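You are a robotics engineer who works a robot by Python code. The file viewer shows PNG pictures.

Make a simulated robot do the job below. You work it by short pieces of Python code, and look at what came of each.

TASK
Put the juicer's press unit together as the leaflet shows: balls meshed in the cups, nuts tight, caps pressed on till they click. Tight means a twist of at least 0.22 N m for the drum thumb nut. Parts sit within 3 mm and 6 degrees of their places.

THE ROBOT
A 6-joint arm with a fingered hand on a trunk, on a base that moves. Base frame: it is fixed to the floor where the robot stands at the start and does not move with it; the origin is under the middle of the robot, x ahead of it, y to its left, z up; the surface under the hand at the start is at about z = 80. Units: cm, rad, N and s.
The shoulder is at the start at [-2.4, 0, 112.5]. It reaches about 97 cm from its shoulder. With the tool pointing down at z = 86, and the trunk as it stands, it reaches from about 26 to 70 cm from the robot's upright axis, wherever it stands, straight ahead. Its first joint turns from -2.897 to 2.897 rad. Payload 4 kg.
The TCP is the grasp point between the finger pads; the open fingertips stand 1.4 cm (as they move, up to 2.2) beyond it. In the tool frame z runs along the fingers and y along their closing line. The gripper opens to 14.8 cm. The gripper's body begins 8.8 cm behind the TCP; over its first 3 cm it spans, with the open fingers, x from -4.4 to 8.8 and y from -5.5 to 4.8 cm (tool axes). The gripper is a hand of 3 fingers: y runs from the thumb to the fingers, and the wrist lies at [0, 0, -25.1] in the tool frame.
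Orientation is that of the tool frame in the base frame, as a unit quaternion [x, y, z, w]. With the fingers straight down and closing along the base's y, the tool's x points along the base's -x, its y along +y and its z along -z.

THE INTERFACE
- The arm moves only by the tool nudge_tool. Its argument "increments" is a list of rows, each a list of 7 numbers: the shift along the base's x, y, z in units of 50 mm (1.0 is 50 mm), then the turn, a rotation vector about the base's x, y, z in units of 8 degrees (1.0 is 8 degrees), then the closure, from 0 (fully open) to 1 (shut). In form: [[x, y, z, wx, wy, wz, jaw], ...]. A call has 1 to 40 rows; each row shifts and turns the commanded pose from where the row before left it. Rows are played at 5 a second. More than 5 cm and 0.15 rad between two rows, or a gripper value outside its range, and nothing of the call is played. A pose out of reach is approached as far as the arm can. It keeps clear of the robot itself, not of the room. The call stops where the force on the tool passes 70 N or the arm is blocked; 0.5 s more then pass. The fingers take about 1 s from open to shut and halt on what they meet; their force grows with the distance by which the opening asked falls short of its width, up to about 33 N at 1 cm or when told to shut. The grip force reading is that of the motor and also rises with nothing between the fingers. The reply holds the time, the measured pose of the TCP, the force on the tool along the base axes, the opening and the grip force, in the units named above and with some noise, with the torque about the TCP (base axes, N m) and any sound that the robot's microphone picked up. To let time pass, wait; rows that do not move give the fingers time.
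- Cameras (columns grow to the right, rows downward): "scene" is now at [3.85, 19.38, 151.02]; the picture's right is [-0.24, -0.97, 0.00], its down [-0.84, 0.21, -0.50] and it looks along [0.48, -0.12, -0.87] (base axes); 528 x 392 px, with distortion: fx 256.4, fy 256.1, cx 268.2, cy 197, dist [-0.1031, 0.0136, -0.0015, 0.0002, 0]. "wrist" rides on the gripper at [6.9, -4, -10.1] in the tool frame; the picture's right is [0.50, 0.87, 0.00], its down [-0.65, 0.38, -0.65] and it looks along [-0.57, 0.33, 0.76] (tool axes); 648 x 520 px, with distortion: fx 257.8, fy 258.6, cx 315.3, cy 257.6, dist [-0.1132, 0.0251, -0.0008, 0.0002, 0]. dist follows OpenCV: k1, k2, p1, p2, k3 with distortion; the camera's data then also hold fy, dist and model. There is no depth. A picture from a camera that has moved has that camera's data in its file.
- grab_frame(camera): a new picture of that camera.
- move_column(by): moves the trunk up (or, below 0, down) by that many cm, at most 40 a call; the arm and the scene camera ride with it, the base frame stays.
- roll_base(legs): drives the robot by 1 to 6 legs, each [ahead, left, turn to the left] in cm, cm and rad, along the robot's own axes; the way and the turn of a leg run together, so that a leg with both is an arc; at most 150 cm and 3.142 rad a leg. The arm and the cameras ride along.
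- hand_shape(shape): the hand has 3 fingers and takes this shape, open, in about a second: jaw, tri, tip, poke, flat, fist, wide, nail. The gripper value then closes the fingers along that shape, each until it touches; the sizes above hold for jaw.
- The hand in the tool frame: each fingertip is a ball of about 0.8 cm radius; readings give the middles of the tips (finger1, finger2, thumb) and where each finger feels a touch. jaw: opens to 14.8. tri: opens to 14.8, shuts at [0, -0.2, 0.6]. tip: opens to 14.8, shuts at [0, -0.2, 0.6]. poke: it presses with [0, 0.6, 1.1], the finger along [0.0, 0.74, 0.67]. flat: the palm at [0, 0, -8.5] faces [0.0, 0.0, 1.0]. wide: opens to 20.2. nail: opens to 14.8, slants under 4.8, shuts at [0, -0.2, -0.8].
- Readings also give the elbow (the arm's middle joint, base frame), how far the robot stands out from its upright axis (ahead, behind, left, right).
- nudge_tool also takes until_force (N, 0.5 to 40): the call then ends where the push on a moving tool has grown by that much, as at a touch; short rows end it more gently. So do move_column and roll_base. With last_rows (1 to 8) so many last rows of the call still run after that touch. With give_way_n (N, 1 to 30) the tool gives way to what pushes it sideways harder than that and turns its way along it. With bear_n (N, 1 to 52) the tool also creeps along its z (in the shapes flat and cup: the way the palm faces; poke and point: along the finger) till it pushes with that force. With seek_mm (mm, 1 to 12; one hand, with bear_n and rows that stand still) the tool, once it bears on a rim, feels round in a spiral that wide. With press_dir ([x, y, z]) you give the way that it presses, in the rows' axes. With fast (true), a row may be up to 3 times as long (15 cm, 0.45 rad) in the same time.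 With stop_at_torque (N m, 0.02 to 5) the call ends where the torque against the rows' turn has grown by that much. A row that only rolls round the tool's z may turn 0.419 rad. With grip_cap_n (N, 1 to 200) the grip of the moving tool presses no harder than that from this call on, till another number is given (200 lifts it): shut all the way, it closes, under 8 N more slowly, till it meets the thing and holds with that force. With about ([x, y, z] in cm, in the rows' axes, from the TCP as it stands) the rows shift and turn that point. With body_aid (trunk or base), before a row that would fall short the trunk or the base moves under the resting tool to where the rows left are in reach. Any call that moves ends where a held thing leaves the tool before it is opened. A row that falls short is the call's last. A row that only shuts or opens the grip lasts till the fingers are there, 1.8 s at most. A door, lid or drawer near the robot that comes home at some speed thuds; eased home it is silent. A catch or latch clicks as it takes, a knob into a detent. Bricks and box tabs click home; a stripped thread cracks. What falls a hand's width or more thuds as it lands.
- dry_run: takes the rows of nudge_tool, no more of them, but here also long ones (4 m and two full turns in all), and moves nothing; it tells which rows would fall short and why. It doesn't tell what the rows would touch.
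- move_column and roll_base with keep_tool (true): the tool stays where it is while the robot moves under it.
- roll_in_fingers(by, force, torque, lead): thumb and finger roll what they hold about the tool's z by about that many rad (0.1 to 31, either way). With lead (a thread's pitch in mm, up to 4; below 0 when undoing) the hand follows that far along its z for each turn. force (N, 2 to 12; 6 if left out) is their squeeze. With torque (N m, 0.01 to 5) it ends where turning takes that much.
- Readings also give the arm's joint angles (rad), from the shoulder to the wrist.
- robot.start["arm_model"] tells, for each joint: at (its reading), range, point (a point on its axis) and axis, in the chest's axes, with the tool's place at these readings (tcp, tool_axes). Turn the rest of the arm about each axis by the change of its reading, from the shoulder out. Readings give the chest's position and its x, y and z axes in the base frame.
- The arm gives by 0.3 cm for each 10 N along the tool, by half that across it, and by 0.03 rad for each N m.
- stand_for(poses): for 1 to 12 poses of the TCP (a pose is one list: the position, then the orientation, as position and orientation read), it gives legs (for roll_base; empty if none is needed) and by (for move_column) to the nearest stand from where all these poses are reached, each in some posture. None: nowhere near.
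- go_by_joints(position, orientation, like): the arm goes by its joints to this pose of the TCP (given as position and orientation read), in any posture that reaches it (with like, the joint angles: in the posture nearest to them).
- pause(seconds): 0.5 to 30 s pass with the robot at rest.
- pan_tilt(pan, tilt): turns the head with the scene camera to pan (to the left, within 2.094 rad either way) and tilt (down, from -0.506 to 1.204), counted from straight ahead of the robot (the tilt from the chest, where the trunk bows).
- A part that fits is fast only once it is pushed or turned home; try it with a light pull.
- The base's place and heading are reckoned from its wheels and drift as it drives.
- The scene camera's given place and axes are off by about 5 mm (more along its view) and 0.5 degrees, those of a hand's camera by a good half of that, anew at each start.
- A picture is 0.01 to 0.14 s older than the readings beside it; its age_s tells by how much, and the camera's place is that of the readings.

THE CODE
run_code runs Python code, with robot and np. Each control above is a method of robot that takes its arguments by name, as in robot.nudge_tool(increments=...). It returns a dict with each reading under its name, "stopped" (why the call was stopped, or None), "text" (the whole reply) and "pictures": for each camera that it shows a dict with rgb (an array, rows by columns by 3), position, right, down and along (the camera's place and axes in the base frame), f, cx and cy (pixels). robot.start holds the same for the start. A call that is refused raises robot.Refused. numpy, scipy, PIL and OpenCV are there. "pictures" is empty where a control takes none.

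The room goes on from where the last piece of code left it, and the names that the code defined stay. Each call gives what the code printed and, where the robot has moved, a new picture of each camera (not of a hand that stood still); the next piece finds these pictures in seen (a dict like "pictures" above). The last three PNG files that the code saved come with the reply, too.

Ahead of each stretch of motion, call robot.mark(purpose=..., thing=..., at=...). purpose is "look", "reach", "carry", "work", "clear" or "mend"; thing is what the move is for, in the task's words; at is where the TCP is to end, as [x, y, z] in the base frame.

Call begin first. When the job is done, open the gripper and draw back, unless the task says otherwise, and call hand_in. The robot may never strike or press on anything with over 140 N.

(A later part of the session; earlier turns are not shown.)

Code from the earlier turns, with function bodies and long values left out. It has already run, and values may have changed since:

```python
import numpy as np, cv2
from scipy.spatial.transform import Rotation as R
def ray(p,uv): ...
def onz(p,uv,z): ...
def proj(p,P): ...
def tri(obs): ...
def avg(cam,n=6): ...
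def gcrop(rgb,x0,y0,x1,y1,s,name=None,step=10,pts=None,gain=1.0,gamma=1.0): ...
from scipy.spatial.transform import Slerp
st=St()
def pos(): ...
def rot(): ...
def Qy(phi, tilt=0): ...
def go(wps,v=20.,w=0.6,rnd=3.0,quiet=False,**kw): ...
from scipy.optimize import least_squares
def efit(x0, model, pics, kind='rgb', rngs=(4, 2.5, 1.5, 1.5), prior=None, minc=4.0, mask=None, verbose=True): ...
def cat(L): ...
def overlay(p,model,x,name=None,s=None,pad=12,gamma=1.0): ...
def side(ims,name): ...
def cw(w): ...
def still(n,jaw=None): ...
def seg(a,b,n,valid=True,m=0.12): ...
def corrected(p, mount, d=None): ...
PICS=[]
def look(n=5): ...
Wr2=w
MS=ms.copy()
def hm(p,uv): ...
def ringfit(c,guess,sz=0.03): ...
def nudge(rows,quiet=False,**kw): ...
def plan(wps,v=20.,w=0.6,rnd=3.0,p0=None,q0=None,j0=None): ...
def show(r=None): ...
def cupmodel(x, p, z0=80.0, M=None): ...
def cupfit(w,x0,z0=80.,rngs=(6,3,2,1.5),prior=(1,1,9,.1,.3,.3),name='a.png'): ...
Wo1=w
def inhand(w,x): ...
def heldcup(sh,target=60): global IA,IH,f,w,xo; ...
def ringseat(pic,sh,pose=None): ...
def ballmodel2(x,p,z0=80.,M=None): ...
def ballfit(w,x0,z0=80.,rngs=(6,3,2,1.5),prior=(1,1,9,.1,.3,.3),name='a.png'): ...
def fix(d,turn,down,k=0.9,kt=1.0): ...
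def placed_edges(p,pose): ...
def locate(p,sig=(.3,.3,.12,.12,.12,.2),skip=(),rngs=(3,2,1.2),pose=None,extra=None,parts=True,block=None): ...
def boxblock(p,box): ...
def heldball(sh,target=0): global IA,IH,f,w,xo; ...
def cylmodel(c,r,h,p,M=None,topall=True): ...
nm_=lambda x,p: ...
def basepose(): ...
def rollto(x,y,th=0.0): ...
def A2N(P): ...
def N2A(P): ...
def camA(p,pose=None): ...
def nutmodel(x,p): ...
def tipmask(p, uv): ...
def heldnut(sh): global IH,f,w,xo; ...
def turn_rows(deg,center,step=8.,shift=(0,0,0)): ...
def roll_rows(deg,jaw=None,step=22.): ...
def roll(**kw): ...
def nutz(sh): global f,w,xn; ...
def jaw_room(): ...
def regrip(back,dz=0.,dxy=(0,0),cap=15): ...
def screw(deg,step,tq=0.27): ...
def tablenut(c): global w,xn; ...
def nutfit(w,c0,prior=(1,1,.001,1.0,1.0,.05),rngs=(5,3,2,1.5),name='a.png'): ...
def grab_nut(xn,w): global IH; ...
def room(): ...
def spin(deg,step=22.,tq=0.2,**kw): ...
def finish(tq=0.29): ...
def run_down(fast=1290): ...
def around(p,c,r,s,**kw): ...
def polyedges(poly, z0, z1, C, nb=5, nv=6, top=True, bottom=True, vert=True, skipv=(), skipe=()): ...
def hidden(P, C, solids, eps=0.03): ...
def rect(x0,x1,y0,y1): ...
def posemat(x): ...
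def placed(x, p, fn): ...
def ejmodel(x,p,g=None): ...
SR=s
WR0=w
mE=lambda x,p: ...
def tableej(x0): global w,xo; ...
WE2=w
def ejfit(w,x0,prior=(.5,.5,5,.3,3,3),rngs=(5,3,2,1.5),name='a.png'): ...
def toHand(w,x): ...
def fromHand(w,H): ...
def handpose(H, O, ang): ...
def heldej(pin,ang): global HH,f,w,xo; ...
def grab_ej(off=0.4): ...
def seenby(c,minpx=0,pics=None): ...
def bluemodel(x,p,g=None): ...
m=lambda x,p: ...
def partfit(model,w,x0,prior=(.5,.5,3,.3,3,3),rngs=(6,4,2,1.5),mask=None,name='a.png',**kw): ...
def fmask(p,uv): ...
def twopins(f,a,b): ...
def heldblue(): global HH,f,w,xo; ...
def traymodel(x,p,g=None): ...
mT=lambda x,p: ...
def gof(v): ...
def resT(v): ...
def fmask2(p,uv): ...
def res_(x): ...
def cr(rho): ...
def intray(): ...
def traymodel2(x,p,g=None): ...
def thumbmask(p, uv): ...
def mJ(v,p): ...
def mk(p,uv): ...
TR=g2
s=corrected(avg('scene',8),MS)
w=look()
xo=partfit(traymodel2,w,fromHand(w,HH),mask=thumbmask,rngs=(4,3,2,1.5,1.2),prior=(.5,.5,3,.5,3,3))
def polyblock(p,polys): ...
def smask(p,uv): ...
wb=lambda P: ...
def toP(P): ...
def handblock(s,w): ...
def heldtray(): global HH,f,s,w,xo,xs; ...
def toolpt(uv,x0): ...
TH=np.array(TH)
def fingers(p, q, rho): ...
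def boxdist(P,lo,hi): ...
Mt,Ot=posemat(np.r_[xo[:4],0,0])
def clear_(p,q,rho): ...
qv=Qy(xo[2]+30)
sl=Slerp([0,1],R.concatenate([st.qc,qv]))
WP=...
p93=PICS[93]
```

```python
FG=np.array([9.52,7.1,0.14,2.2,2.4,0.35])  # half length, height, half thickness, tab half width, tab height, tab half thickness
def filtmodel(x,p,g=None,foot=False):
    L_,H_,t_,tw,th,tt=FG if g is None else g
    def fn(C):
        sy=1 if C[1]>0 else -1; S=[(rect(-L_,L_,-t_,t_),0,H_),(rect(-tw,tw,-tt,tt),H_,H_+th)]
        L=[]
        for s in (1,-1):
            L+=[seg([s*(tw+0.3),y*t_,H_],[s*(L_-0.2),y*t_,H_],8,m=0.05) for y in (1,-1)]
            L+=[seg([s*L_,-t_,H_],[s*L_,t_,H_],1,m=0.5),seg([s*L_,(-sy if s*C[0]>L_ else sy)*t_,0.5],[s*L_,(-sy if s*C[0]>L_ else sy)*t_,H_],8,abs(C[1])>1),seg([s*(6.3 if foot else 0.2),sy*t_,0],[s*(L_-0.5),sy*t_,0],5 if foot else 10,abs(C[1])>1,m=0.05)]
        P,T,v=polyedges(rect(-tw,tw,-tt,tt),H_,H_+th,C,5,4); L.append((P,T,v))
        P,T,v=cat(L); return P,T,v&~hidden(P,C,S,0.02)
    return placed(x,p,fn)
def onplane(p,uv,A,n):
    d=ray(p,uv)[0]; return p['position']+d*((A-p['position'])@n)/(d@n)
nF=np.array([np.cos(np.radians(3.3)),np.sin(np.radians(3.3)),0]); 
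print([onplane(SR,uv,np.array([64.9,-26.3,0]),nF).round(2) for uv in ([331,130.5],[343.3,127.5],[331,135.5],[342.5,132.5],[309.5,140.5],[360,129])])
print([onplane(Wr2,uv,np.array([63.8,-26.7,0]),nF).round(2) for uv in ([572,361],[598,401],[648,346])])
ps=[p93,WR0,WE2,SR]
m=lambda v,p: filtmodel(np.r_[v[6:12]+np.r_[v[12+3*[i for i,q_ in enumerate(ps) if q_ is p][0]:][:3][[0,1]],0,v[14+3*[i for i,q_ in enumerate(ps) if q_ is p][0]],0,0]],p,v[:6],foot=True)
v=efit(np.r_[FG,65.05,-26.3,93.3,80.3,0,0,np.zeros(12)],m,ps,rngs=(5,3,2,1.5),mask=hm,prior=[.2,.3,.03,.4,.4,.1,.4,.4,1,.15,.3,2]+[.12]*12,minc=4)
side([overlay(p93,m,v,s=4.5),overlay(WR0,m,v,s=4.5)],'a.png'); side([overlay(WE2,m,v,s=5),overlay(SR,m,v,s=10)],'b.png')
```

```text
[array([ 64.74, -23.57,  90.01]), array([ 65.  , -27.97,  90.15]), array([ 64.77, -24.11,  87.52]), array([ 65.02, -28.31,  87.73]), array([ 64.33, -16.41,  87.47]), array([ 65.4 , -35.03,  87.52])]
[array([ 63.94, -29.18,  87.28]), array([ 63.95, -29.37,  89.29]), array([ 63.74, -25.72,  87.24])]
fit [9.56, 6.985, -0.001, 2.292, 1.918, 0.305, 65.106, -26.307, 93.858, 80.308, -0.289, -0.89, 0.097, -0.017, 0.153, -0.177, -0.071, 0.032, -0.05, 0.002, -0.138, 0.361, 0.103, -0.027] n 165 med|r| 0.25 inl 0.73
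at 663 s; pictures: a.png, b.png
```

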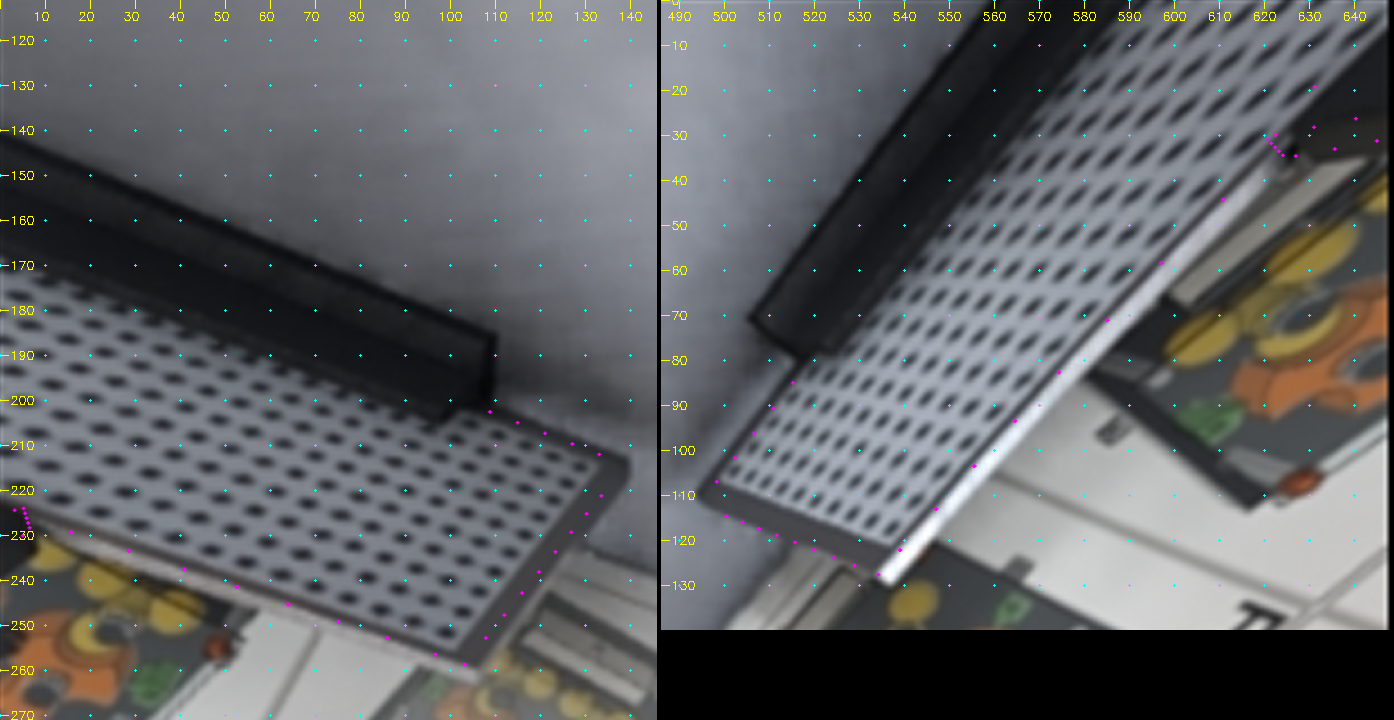

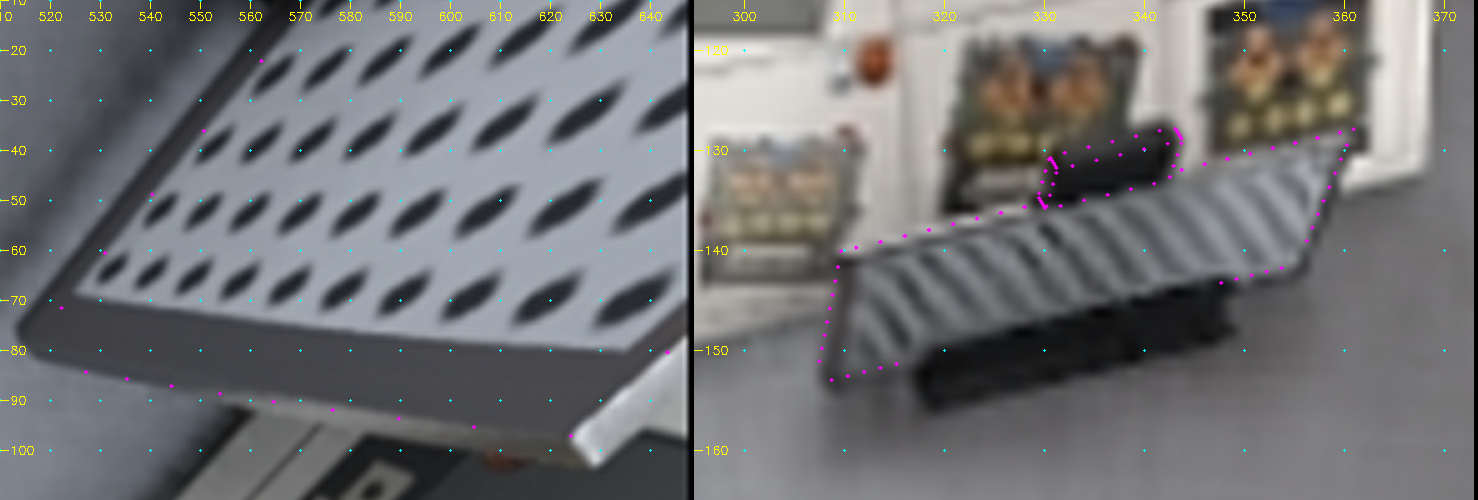

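```python
FG=np.array([9.55,7.05,0.14,2.25,2.0,0.3]); xF=np.array([64.93,-26.5,93.9,80.3,0,-0.9])
wps=[(Ot+Mt@np.array(a),sl(b),cr(c)) for a,b,c in WP[1:]]
rows=still(2,cr(2.2))+plan(wps,v=5,w=0.5,rnd=0.3,j0=cr(2.2)); print(len(rows))
robot.mark(purpose='clear',thing='white tray',at=wps[-1][0].tolist())
nudge(rows)
```

```text
13
t 666.3 p [29.7, 8.76, 92.96] phi 123.8 zax [-0.48 -0.34] F [-0.5, -0.9, 0.0] T [-0.05, 0.01, 0.0] w 7.5 gf 0.0
   | stops so far: 1
   err [-0.05 -0.11  0.04]
at 666 s; pictures: scene, wrist
```

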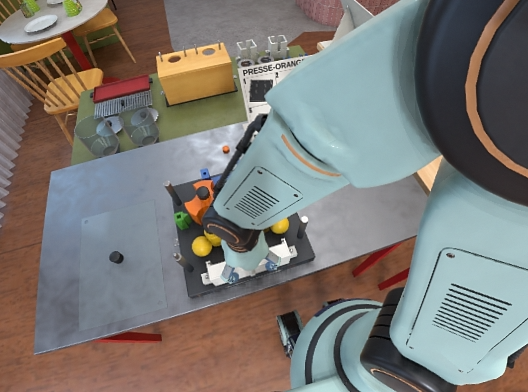

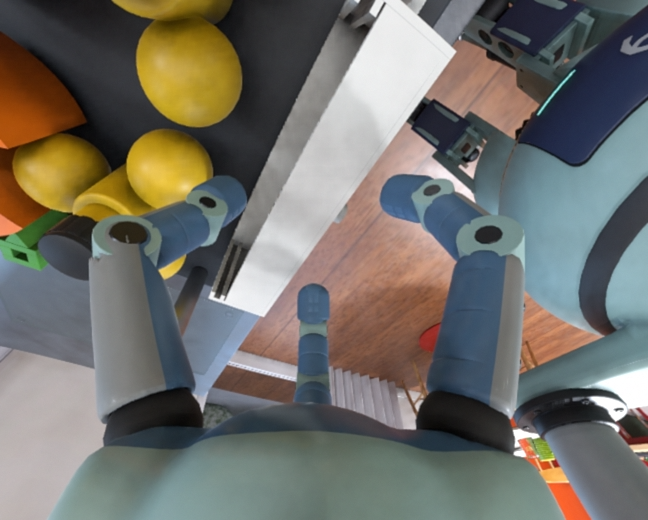

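```python
w=look(); WT5=w; xTs=partfit(traymodel,w,np.r_[xo[:4],0,0],mask=hm,rngs=(6,4,2,1.5),prior=(.5,.5,1,.3,.5,.5),name='b.png')
def filthand(x,z,off=0.45):
    M,O=posemat(x); return O+M@[0,-off,z], Qy(x[2]+90+120)
T,q=filthand(xF,11.6); print(T)
wps=[(st.pc+[0.5,-0.5,4.5],Qy(112),cw(7)),([42,-7,99.5],Qy(50),cw(6)),([58,-23,97],Qy(-35),cw(5)),(np.r_[T[:2]+[-0.5,0],94],q),(T,q)]
rows=plan(wps,v=18,w=0.73,rnd=2); print(len(rows),robot.dry_run(increments=rows)['text'][:100])
robot.mark(purpose='reach',thing='filter',at=[T[0],T[1],88.6])
nudge(rows); w=look(); WF0=w
mF=lambda x,p: filtmodel(x,p,foot=True)
xo=partfit(mF,w,xF,mask=hm,rngs=(6,4,2,1.5),prior=(.5,.5,1,.2,.3,1))
```

```text
fit [30.956, 8.874, 94.013, 83.476, -0.184, 0.235] n 93 med|r| 0.12 inl 0.96
[ 65.2  -26.47  91.91]
25 every row is in reach
fingertips at the last pose, as now bent (base frame): [[67.2, -22.4, 91.3], [
t 671.7 p [65.27, -26.81, 91.94] phi -55.7 zax [0.07 0.41] F [0.4, -0.2, 0.3] T [0.02, 0.01, 0.03] w 5.33 gf 0.1
   | stops so far: 1
   err [ 0.07 -0.34  0.03]
fit [64.949, -26.033, 94.959, 79.907, 2.345, 0.272] n 74 med|r| 0.37 inl 0.62
at 672 s; pictures: scene, wrist, b.png, a.png
```

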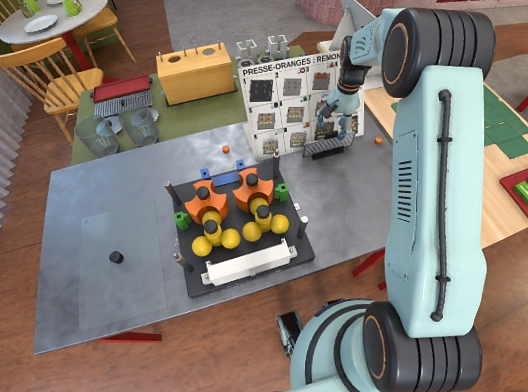

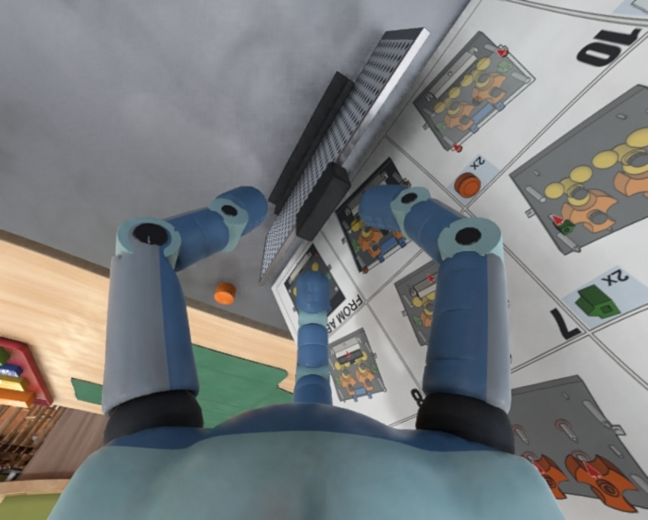

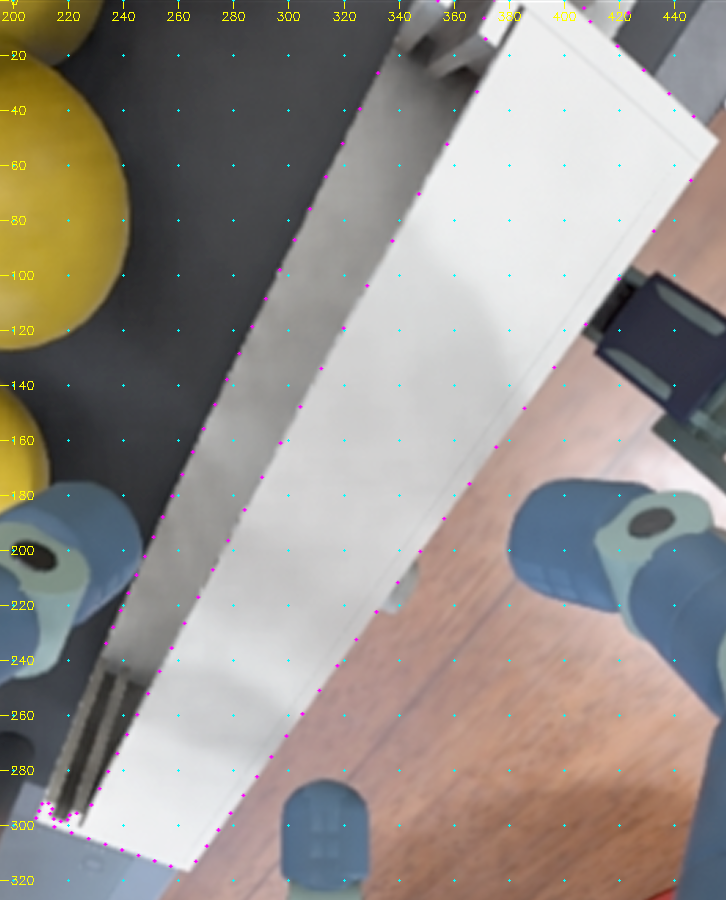

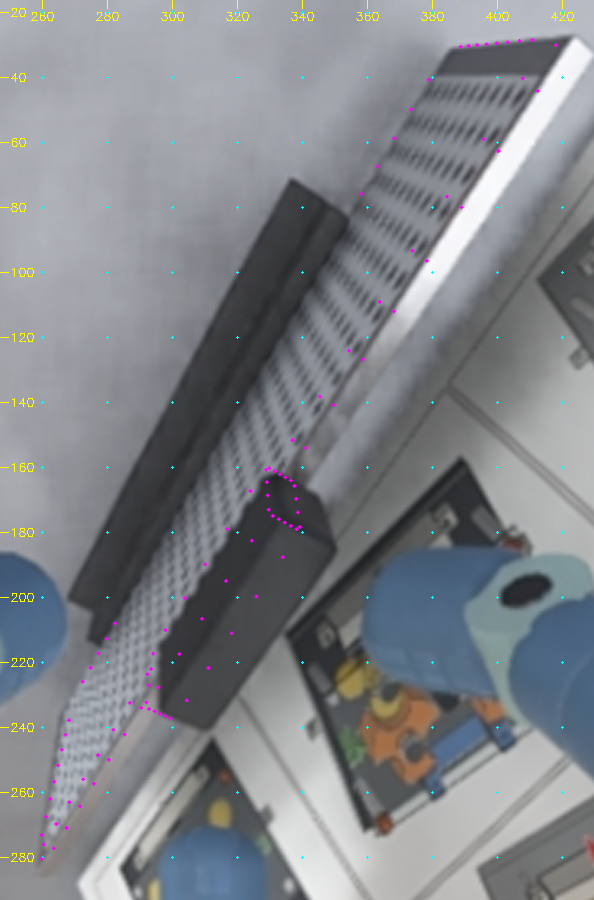

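```python
side([gcrop(w['rgb'],370,15,440,75,9,gamma=0.7),gcrop(w['rgb'],250,150,365,295,7,gamma=0.55)],'a.png')
SF=corrected(avg('scene',10),MS)
```

```text
at 672 s; pictures: a.png
```

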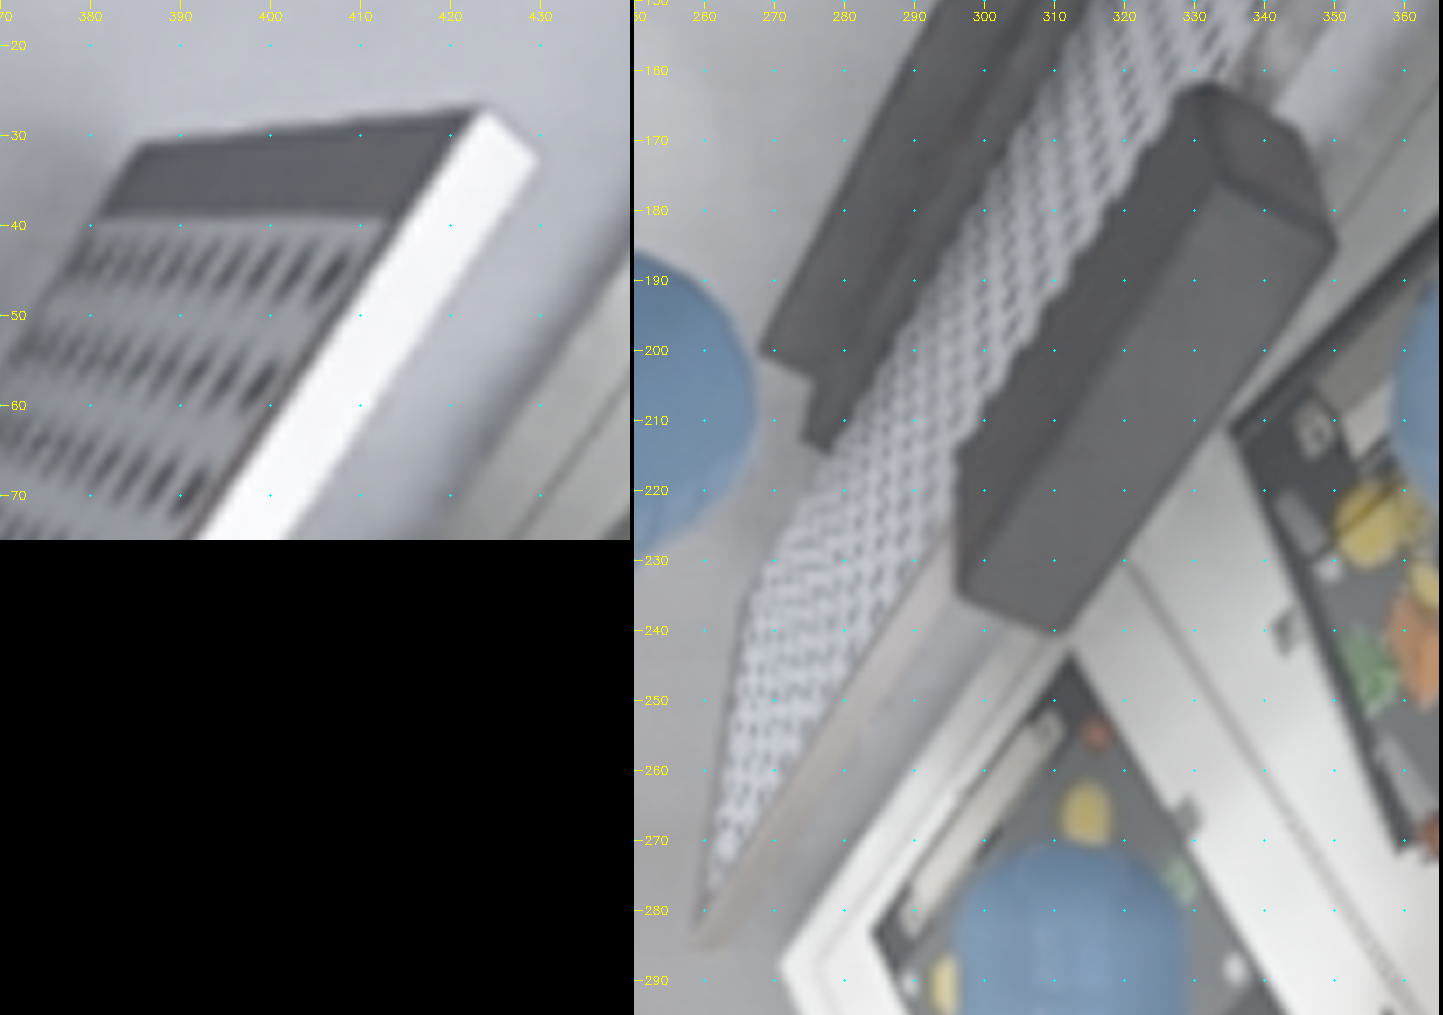

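```python
OB=[(WF0,{'L,t,H':(423.8,26.5),'L,-t,H':(430,32.3),'Lb,t,0':(385.3,30.8),'-L,t,H':(258.8,283.5),'-L,-t,H':(262,285.7),'-Lb,t,0':(266.7,232.5),'tw,tt,H+th':(333,175.3),'tw,-tt,H+th':(350.8,185),'-tw,tt,H+th':(295.7,235),'-tw,-tt,H+th':(310.8,242),'tw,tt,H':(329.7,161),'tw,-tt,H':(345,168.5),'-tw,tt,H':(296,215)}),
(p93,{'L,t,H':(105.7,259.5),'L,-t,H':(106.5,262.5),'Lb,t,0':(140.5,212.5)}),(WE2,{'-L,t,H':(624,97.5),'-L,-t,H':(628.8,103.5),'-Lb,t,0':(512.5,77)}),(WR0,{'-L,t,H':(534,127.5),'-L,-t,H':(537,130),'-Lb,t,0':(493.5,109)})]
KF=['L','H','t','tw','th','tt','Lb']
def resF(v):
    env=dict(zip(KF,v)); r=[]
    for i,(p,o) in enumerate(OB):
        x=v[7:13].copy(); e=v[13+3*i:][:3]; x[[0,1,3]]+=e+([0.2,0.19,0] if i else [0,0,0]); M,O=posemat(x)
        for k,uv in o.items(): r+=list((proj(p,M@np.array(eval(k,env),float)+O)-uv)/0.6)
        r+=list(e/(0.2 if i else 0.001))
    return np.r_[r,(v[0]-9.55)/0.04,v[11]/0.3]
s_=least_squares(resF,np.r_[9.55,7.05,0.15,2.2,2,0.5,9.5,65,-26.4,94,80.3,0,0,np.zeros(12)],loss='soft_l1'); print(dict(zip(KF,s_.x.round(2))),s_.x[7:13],s_.x[16:],np.abs(s_.fun).round(1))
FG=s_.x[:6].copy(); xo=s_.x[7:13].copy()
m=lambda v,p: filtmodel(v[:6],p,v[6:],foot=True)
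v=efit(np.r_[xo,FG],m,[WF0],rngs=(1.5,1.2),mask=hm,prior=[.2,.2,.5,.1,.3,.5,.02,.05,.02,.05,.05,.03],minc=3); overlay(WF0,m,v,'a.png',gamma=0.6);
```

```text
{'L': np.float64(9.59), 'H': np.float64(6.96), 't': np.float64(0.2), 'tw': np.float64(2.12), 'th': np.float64(2.17), 'tt': np.float64(0.53), 'Lb': np.float64(9.54)} [ 64.89 -26.08  94.26  80.28   0.26   2.58] [ 0.03 -0.18  0.02 -0.13 -0.26 -0.11 -0.13 -0.29 -0.15] [0.1 0.1 0.2 0.2 1.6 0.3 1.  0.6 1.2 0.5 0.1 1.  1.  1.  0.3 0.6 1.  0.4 0.3 1.  0.5 1.9 0.5 0.1 0.4 0.2 0.  0.  0.  0.1 0.1 1.  0.2 2.4 0.2 0.1 0.9 0.1 0.
 0.8 0.  0.5 0.2 0.3 0.6 1.3 0.5 0.7 0.1 0.1 0.7 0.2 0.8 0.7 1.5 0.7 0.9 0.9]
fit [64.918, -26.063, 94.384, 80.21, 0.426, 2.575, 9.579, 6.968, 0.2, 2.124, 2.243, 0.537] n 91 med|r| 0.18 inl 0.81
at 672 s; pictures: a.png
```

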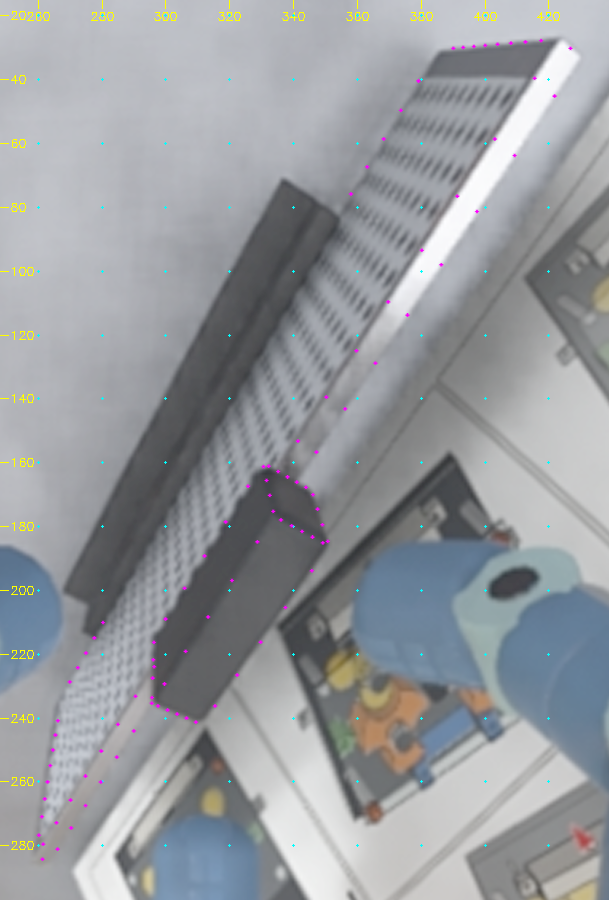

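```python
FG=v[6:].copy(); FG[2]=0.185; xo=v[:6].copy(); M,O=posemat(xo)
T=O+M@[0,-0.55,8.4]; q=R.from_rotvec(np.radians(4.5)*M[:,0])*Qy(xo[2]+210); d=T-w['tcp']; print(d,q.apply([0,0,1.]))
go([(st.pc+[d[0]*0.9,d[1]*0.9,-1.0],q),(st.pc+[d[0]*0.9,d[1]*0.9,d[2]],None,cw(4.2))],v=6,rnd=0.5,quiet=True)
nudge(still(4,1.0),grip_cap_n=13); print(st.r['fingertips'])
w=look(); WF1=w
gcrop(w['rgb'],220,0,480,360,3,'a.png',pts=proj(w,mF(xo,w)[0][mF(xo,w)[2]]),gamma=0.7);
```

```text
[ 0.57  0.73 -3.36] [-0.08 -0.01 -1.  ]
t 675.4 p [65.66, -25.93, 88.63] phi -55.5 zax [-4.28 -0.25] F [0.2, 0.2, 0.3] T [0.0, 0.03, 0.01] w 1.45 gf 13.2
   | mean force: [0.09, 0.19, 0.02]
   | touch: [[0.22, 0.22, 0.37], -, [-0.05, -1.24, 0.5]]
   | stops so far: 1
   err [-0.05 -0.11  0.09]
[[0.4, 0.5, 0.39], [-0.79, 0.58, 0.32], [0.01, -1.77, 0.5]]
at 675 s; pictures: scene, wrist, a.png
```

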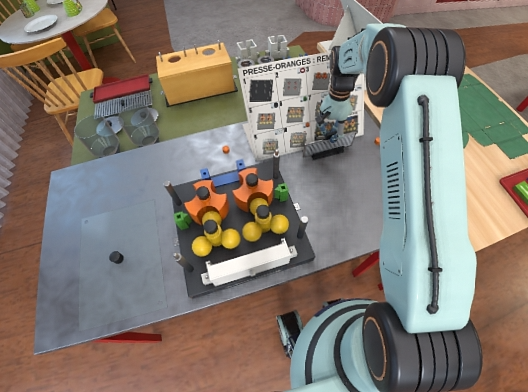

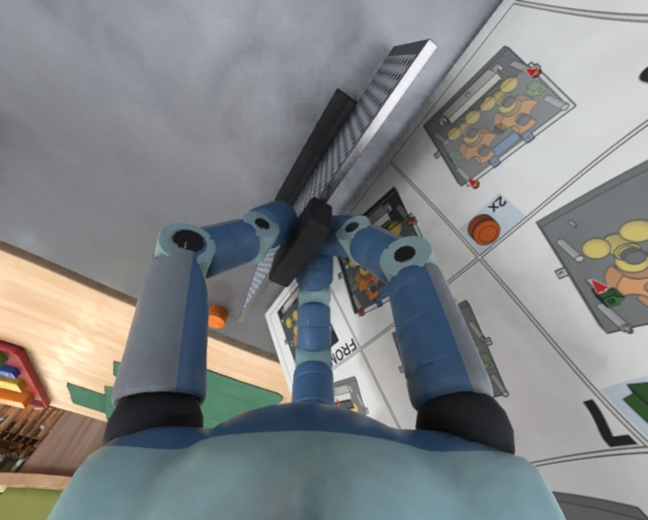

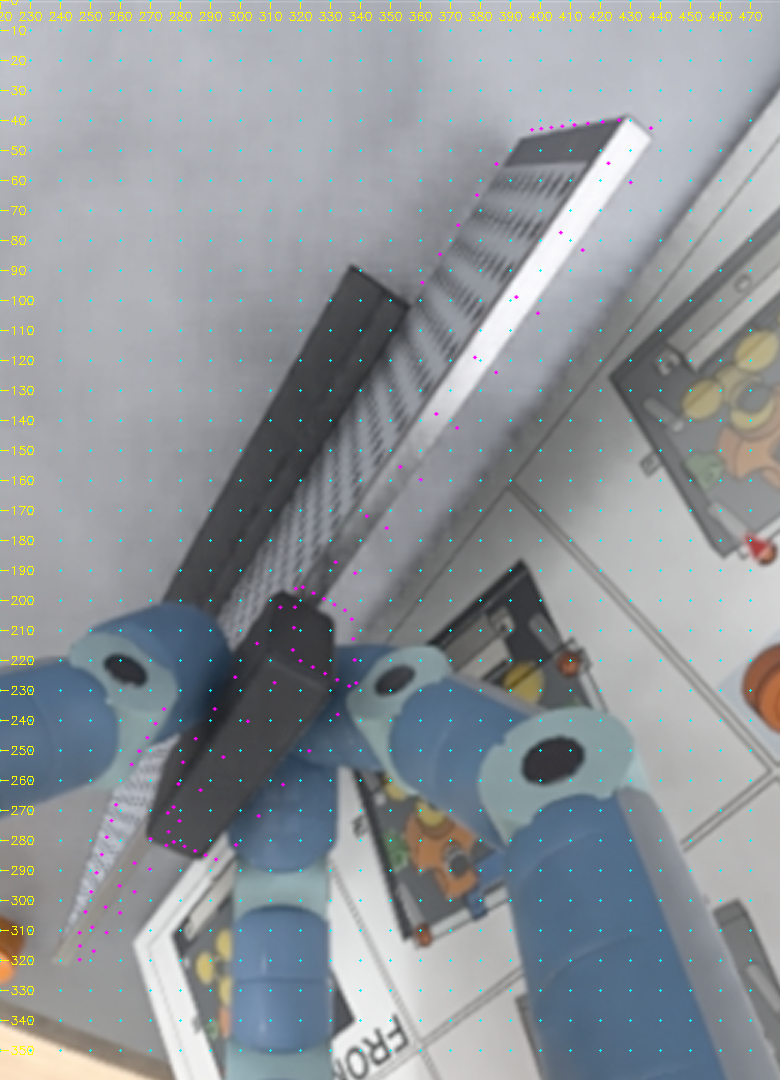

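```python
def filtmask(p,uv):
    m=np.ones(p['rgb'].shape[:2],np.uint8)
    cv2.fillPoly(m,[np.array([[150,240],[168,218],[205,218],[240,215],[252,203],[282,197],[296,208],[300,228],[280,248],[252,268],[211,282],[211,400],[100,420]])],0)
    cv2.fillPoly(m,[np.array([[333,212],[362,211],[385,222],[430,235],[500,400],[405,400],[385,285],[337,262],[335,400],[293,400],[296,285],[303,272],[322,245]])],0)
    m[398:]=0
    u=np.clip(np.nan_to_num(uv[:,0]).round(),0,647).astype(int); v=np.clip(np.nan_to_num(uv[:,1]).round(),0,519).astype(int); return m[v,u]>0
def ptfit(p,obs,x0,env,prior=(1,1,10,1,10,10)):
    def r(x):
        M,O=posemat(x); return np.r_[np.concatenate([proj(p,M@np.array(eval(k,env),float)+O)-uv for k,uv in obs.items()])/0.7,(x-x0)/np.array(prior)]
    s_=least_squares(r,x0,loss='soft_l1'); print('pts',s_.x,np.abs(s_.fun).max().round(1)); return s_.x
envF=dict(zip(KF,FG))
x=ptfit(w,{'L,t,H':(429.5,38.7),'L,-t,H':(437.3,45.5),'L,t,0':(392.5,46.5),'-L,0,H':(240,320.5),'-tw,tt,H+th':(268.5,279),'-tw,-tt,H+th':(286.5,286.5)},xo,envF)
xo=partfit(mF,w,x,mask=filtmask,rngs=(2,1.5,1.2),prior=(.3,.3,1,.2,.5,1),name='b.png'); HH=toHand(w,xo)
robot.mark(purpose='carry',thing='filter to the slots of the tray',at=[33.2,8.9,99.5])
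go([(st.pc+[0.1,0,3.5],None)],v=5); print(st.r['fingertips'])
w=look(); xo=partfit(filtmodel,w,fromHand(w,HH),mask=filtmask,rngs=(6,4,2,1.5),prior=(.5,.5,3,.3,2,4))
```

```text
pts [ 64.87 -26.19  93.46  80.33   0.09   0.77] 0.9
fit [64.892, -26.143, 93.732, 80.336, 0.821, 0.675] n 83 med|r| 0.29 inl 0.67
t 677.0 p [65.7, -25.82, 91.96] phi -55.5 zax [-4.21 -0.16] F [0.3, 0.0, -0.9] T [-0.01, 0.01, 0.0] w 1.44 gf 13.2
   | touch: [[0.14, 0.25, 0.44], -, [-0.02, -1.28, 0.56]]
   | stops so far: 1
   err [-0.11 -0.   -0.08]
[[0.39, 0.56, 0.44], [-0.79, 0.58, 0.32], [0.01, -1.77, 0.5]]
fit [65.052, -26.035, 92.889, 83.67, 0.814, -0.244] n 91 med|r| 0.33 inl 0.70
at 677 s; pictures: scene, wrist, b.png, a.png
```

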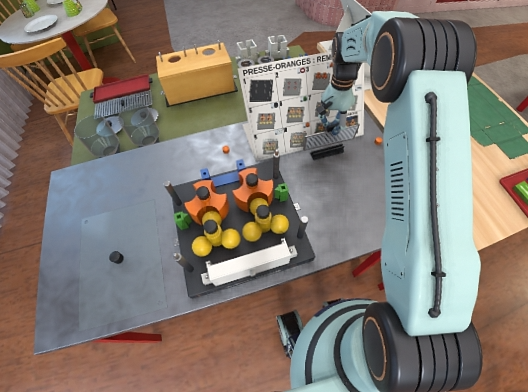

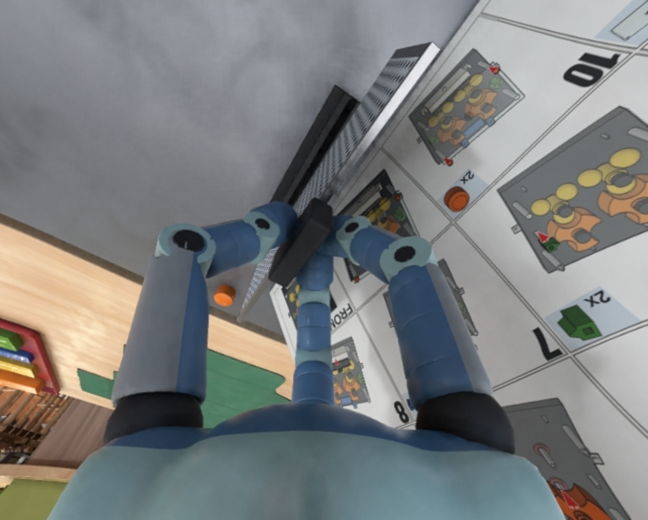

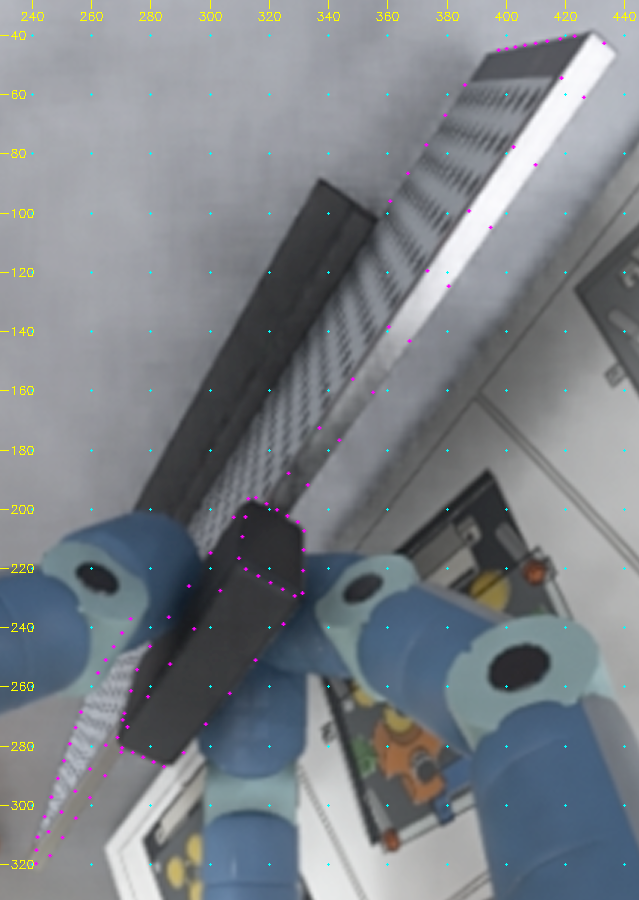

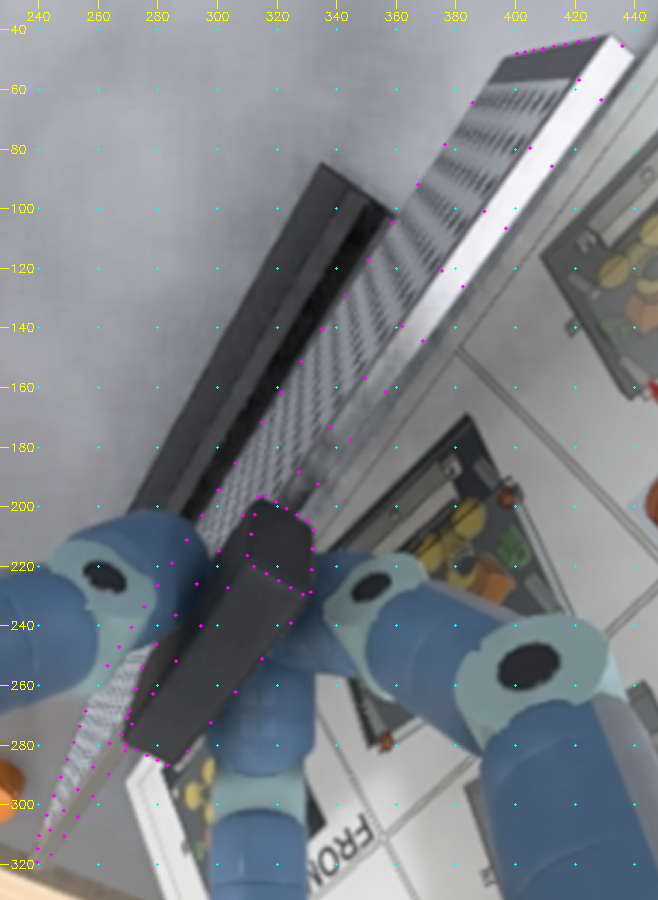

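```python
HH=toHand(w,xo); WF2=w; xF2=xo.copy(); SF2=corrected(avg('scene',10),MS)
Mt,Ot=posemat(np.r_[xTs[:4],0,0]); ysl=0.5*(TR['ys0']+TR['ys1'])
P=Ot+Mt@[0,ysl,TR['H']+0.9]; T,q=handpose(HH,P,xTs[2]); q=R.from_rotvec(np.radians([0.4,0,0]))*q; T=P-q.apply(HH[1]); print(P,T)
wps=[(st.pc+[-1,0.5,6],None),([58,-18,106.5],q),(np.r_[T[:2]+[3,-2],106.5],q),(np.r_[T[:2],103.5],q),(T,q)]
rows=plan(wps,v=16,w=0.5,rnd=2); print(len(rows),robot.dry_run(increments=rows)['text'][:100])
nudge(rows); w=look(); WF3=w; s=corrected(avg('scene',10),MS)
xo=partfit(filtmodel,w,fromHand(w,HH),mask=filtmask,rngs=(6,4,2,1.5),prior=(.5,.5,3,.3,2,4),name=None)
Pt,Tt,vt=traymodel(np.r_[xTs[:4],0,0],w); Pf,Tf,vf=filtmodel(xo,w)
gcrop(w['rgb'],200,0,480,340,4,'a.png',pts=np.r_[proj(w,Pt[vt]),proj(w,Pf[vf])]);
```

```text
[32.71  9.   91.26] [33.38  9.29 99.55]
22 every row is in reach
fingertips at the last pose, as now bent (base frame): [[33.9, 9.7, 99.1], [34
t 681.8 p [33.27, 9.09, 99.61] phi -54.6 zax [-4.28 -0.45] F [-0.5, 0.2, -1.1] T [0.02, 0.02, 0.0] w 1.4 gf 13.3
   | touch: [[0.13, 0.19, 0.42], -, [0.02, -1.26, 0.45]]
   | stops so far: 1
   err [-0.11 -0.2   0.06]
fit [32.689, 8.915, 94.528, 91.322, 0.998, -0.614] n 90 med|r| 0.27 inl 0.68
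at 682 s; pictures: scene, wrist, a.png
```

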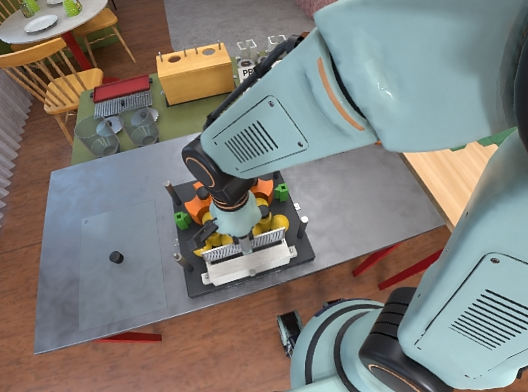

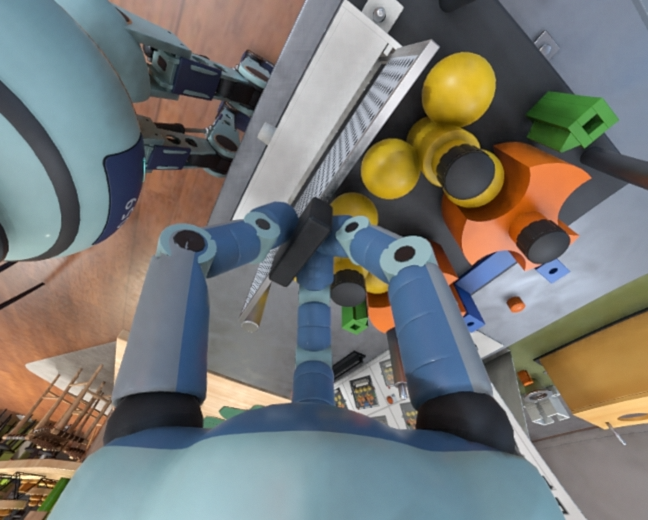

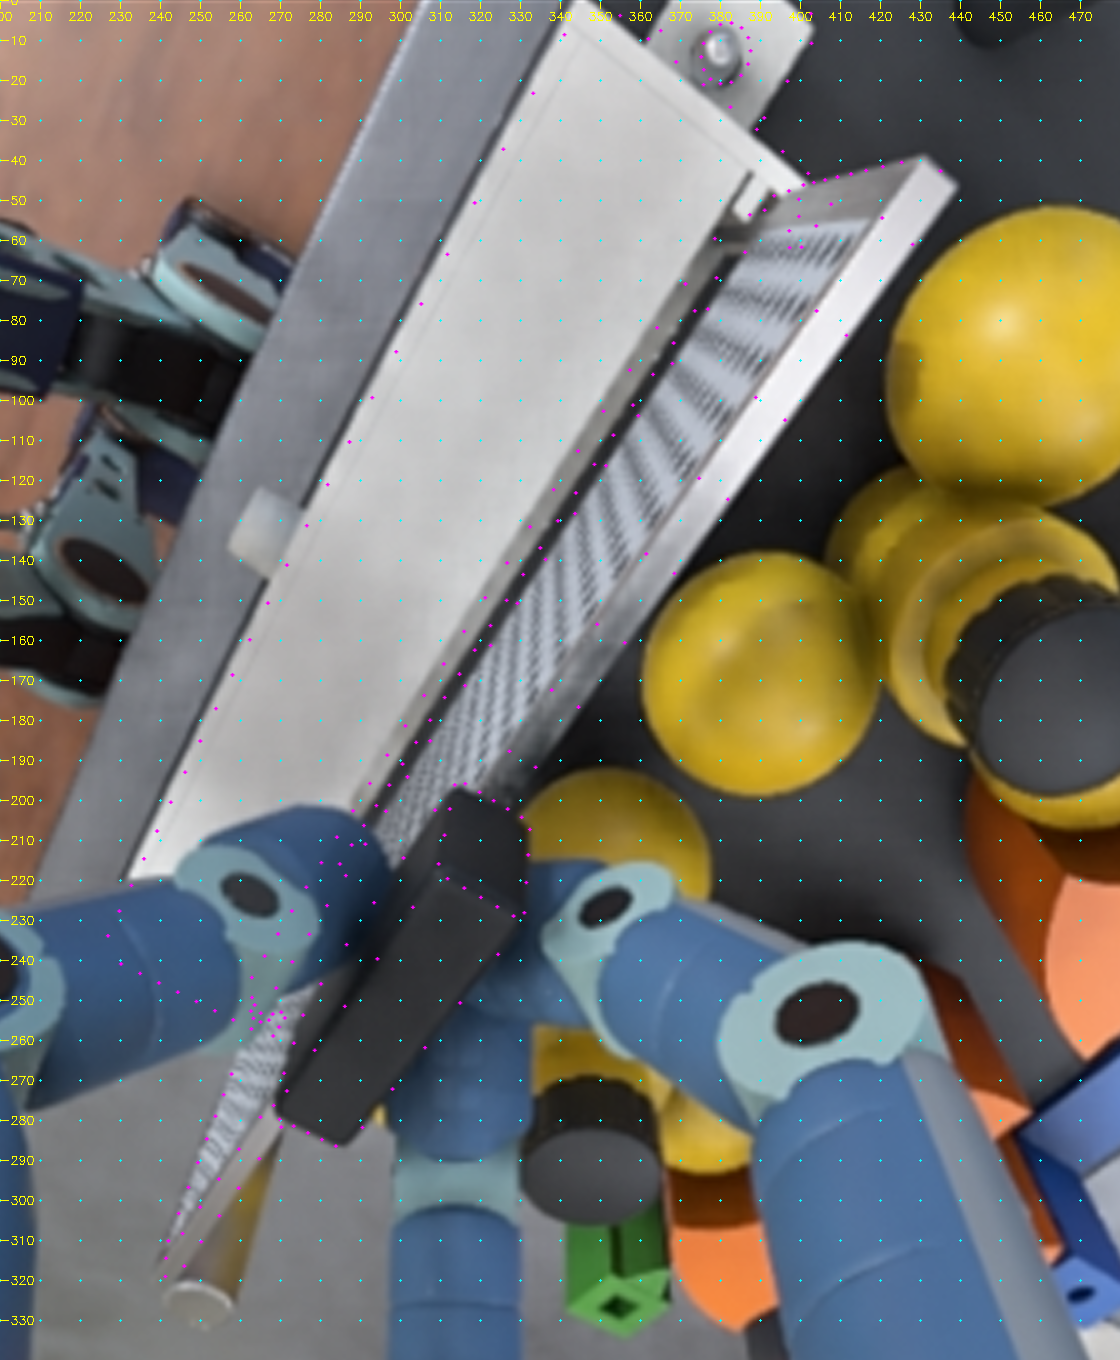

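```python
xF3=xo.copy(); xF0=v[:6].copy()
ps=[WF0,WF2,WF3]; X0=np.r_[xF0,xF2,xF3]
def mJ(v,p):
    i=[k for k,q_ in enumerate(ps) if q_ is p][0]; return filtmodel(v[6+6*i:][:6],p,v[:6],foot=(i==0))
mk=lambda p,uv: hm(p,uv) if p is WF0 else filtmask(p,uv)
vv=efit(np.r_[FG,X0],mJ,ps,rngs=(2,1.5,1.2),mask=mk,prior=[.01,.1,.05,.1,.1,.05]+[.3,.3,1,.1,.15,1]+[.3,.3,1,.3,1,1]*2,minc=3,verbose=False); print(vv[:6]); print(vv[6:].reshape(-1,6))
for p,e,n,ok in efit.D: r=((proj(p,mJ(vv,p)[0])-e)*n).sum(1)[ok]; print(len(r),np.median(np.abs(r)).round(2),np.mean(np.abs(r)<0.6).round(2))
Pf,Tf,vf=mJ(vv,WF3)
side([gcrop(w['rgb'],365,25,445,95,11,pts=proj(w,Pf[vf])),gcrop(w['rgb'],230,240,300,330,9,pts=proj(w,Pf[vf]))],'a.png')
side([around(SF2,[65,-26,87],36,10),around(s,[32,9,93],55,8)],'b.png')
```

```text
[9.58 7.04 0.2  2.12 2.18 0.55]
[[ 64.93 -26.07  94.41  80.19   0.37   2.45]
 [ 65.08 -26.05  92.95  83.65   0.74  -0.45]
 [ 32.71   8.91  94.49  91.3    1.04  -0.9 ]]
92 0.2 0.78
87 0.18 0.86
89 0.15 0.83
at 682 s; pictures: a.png, b.png
```

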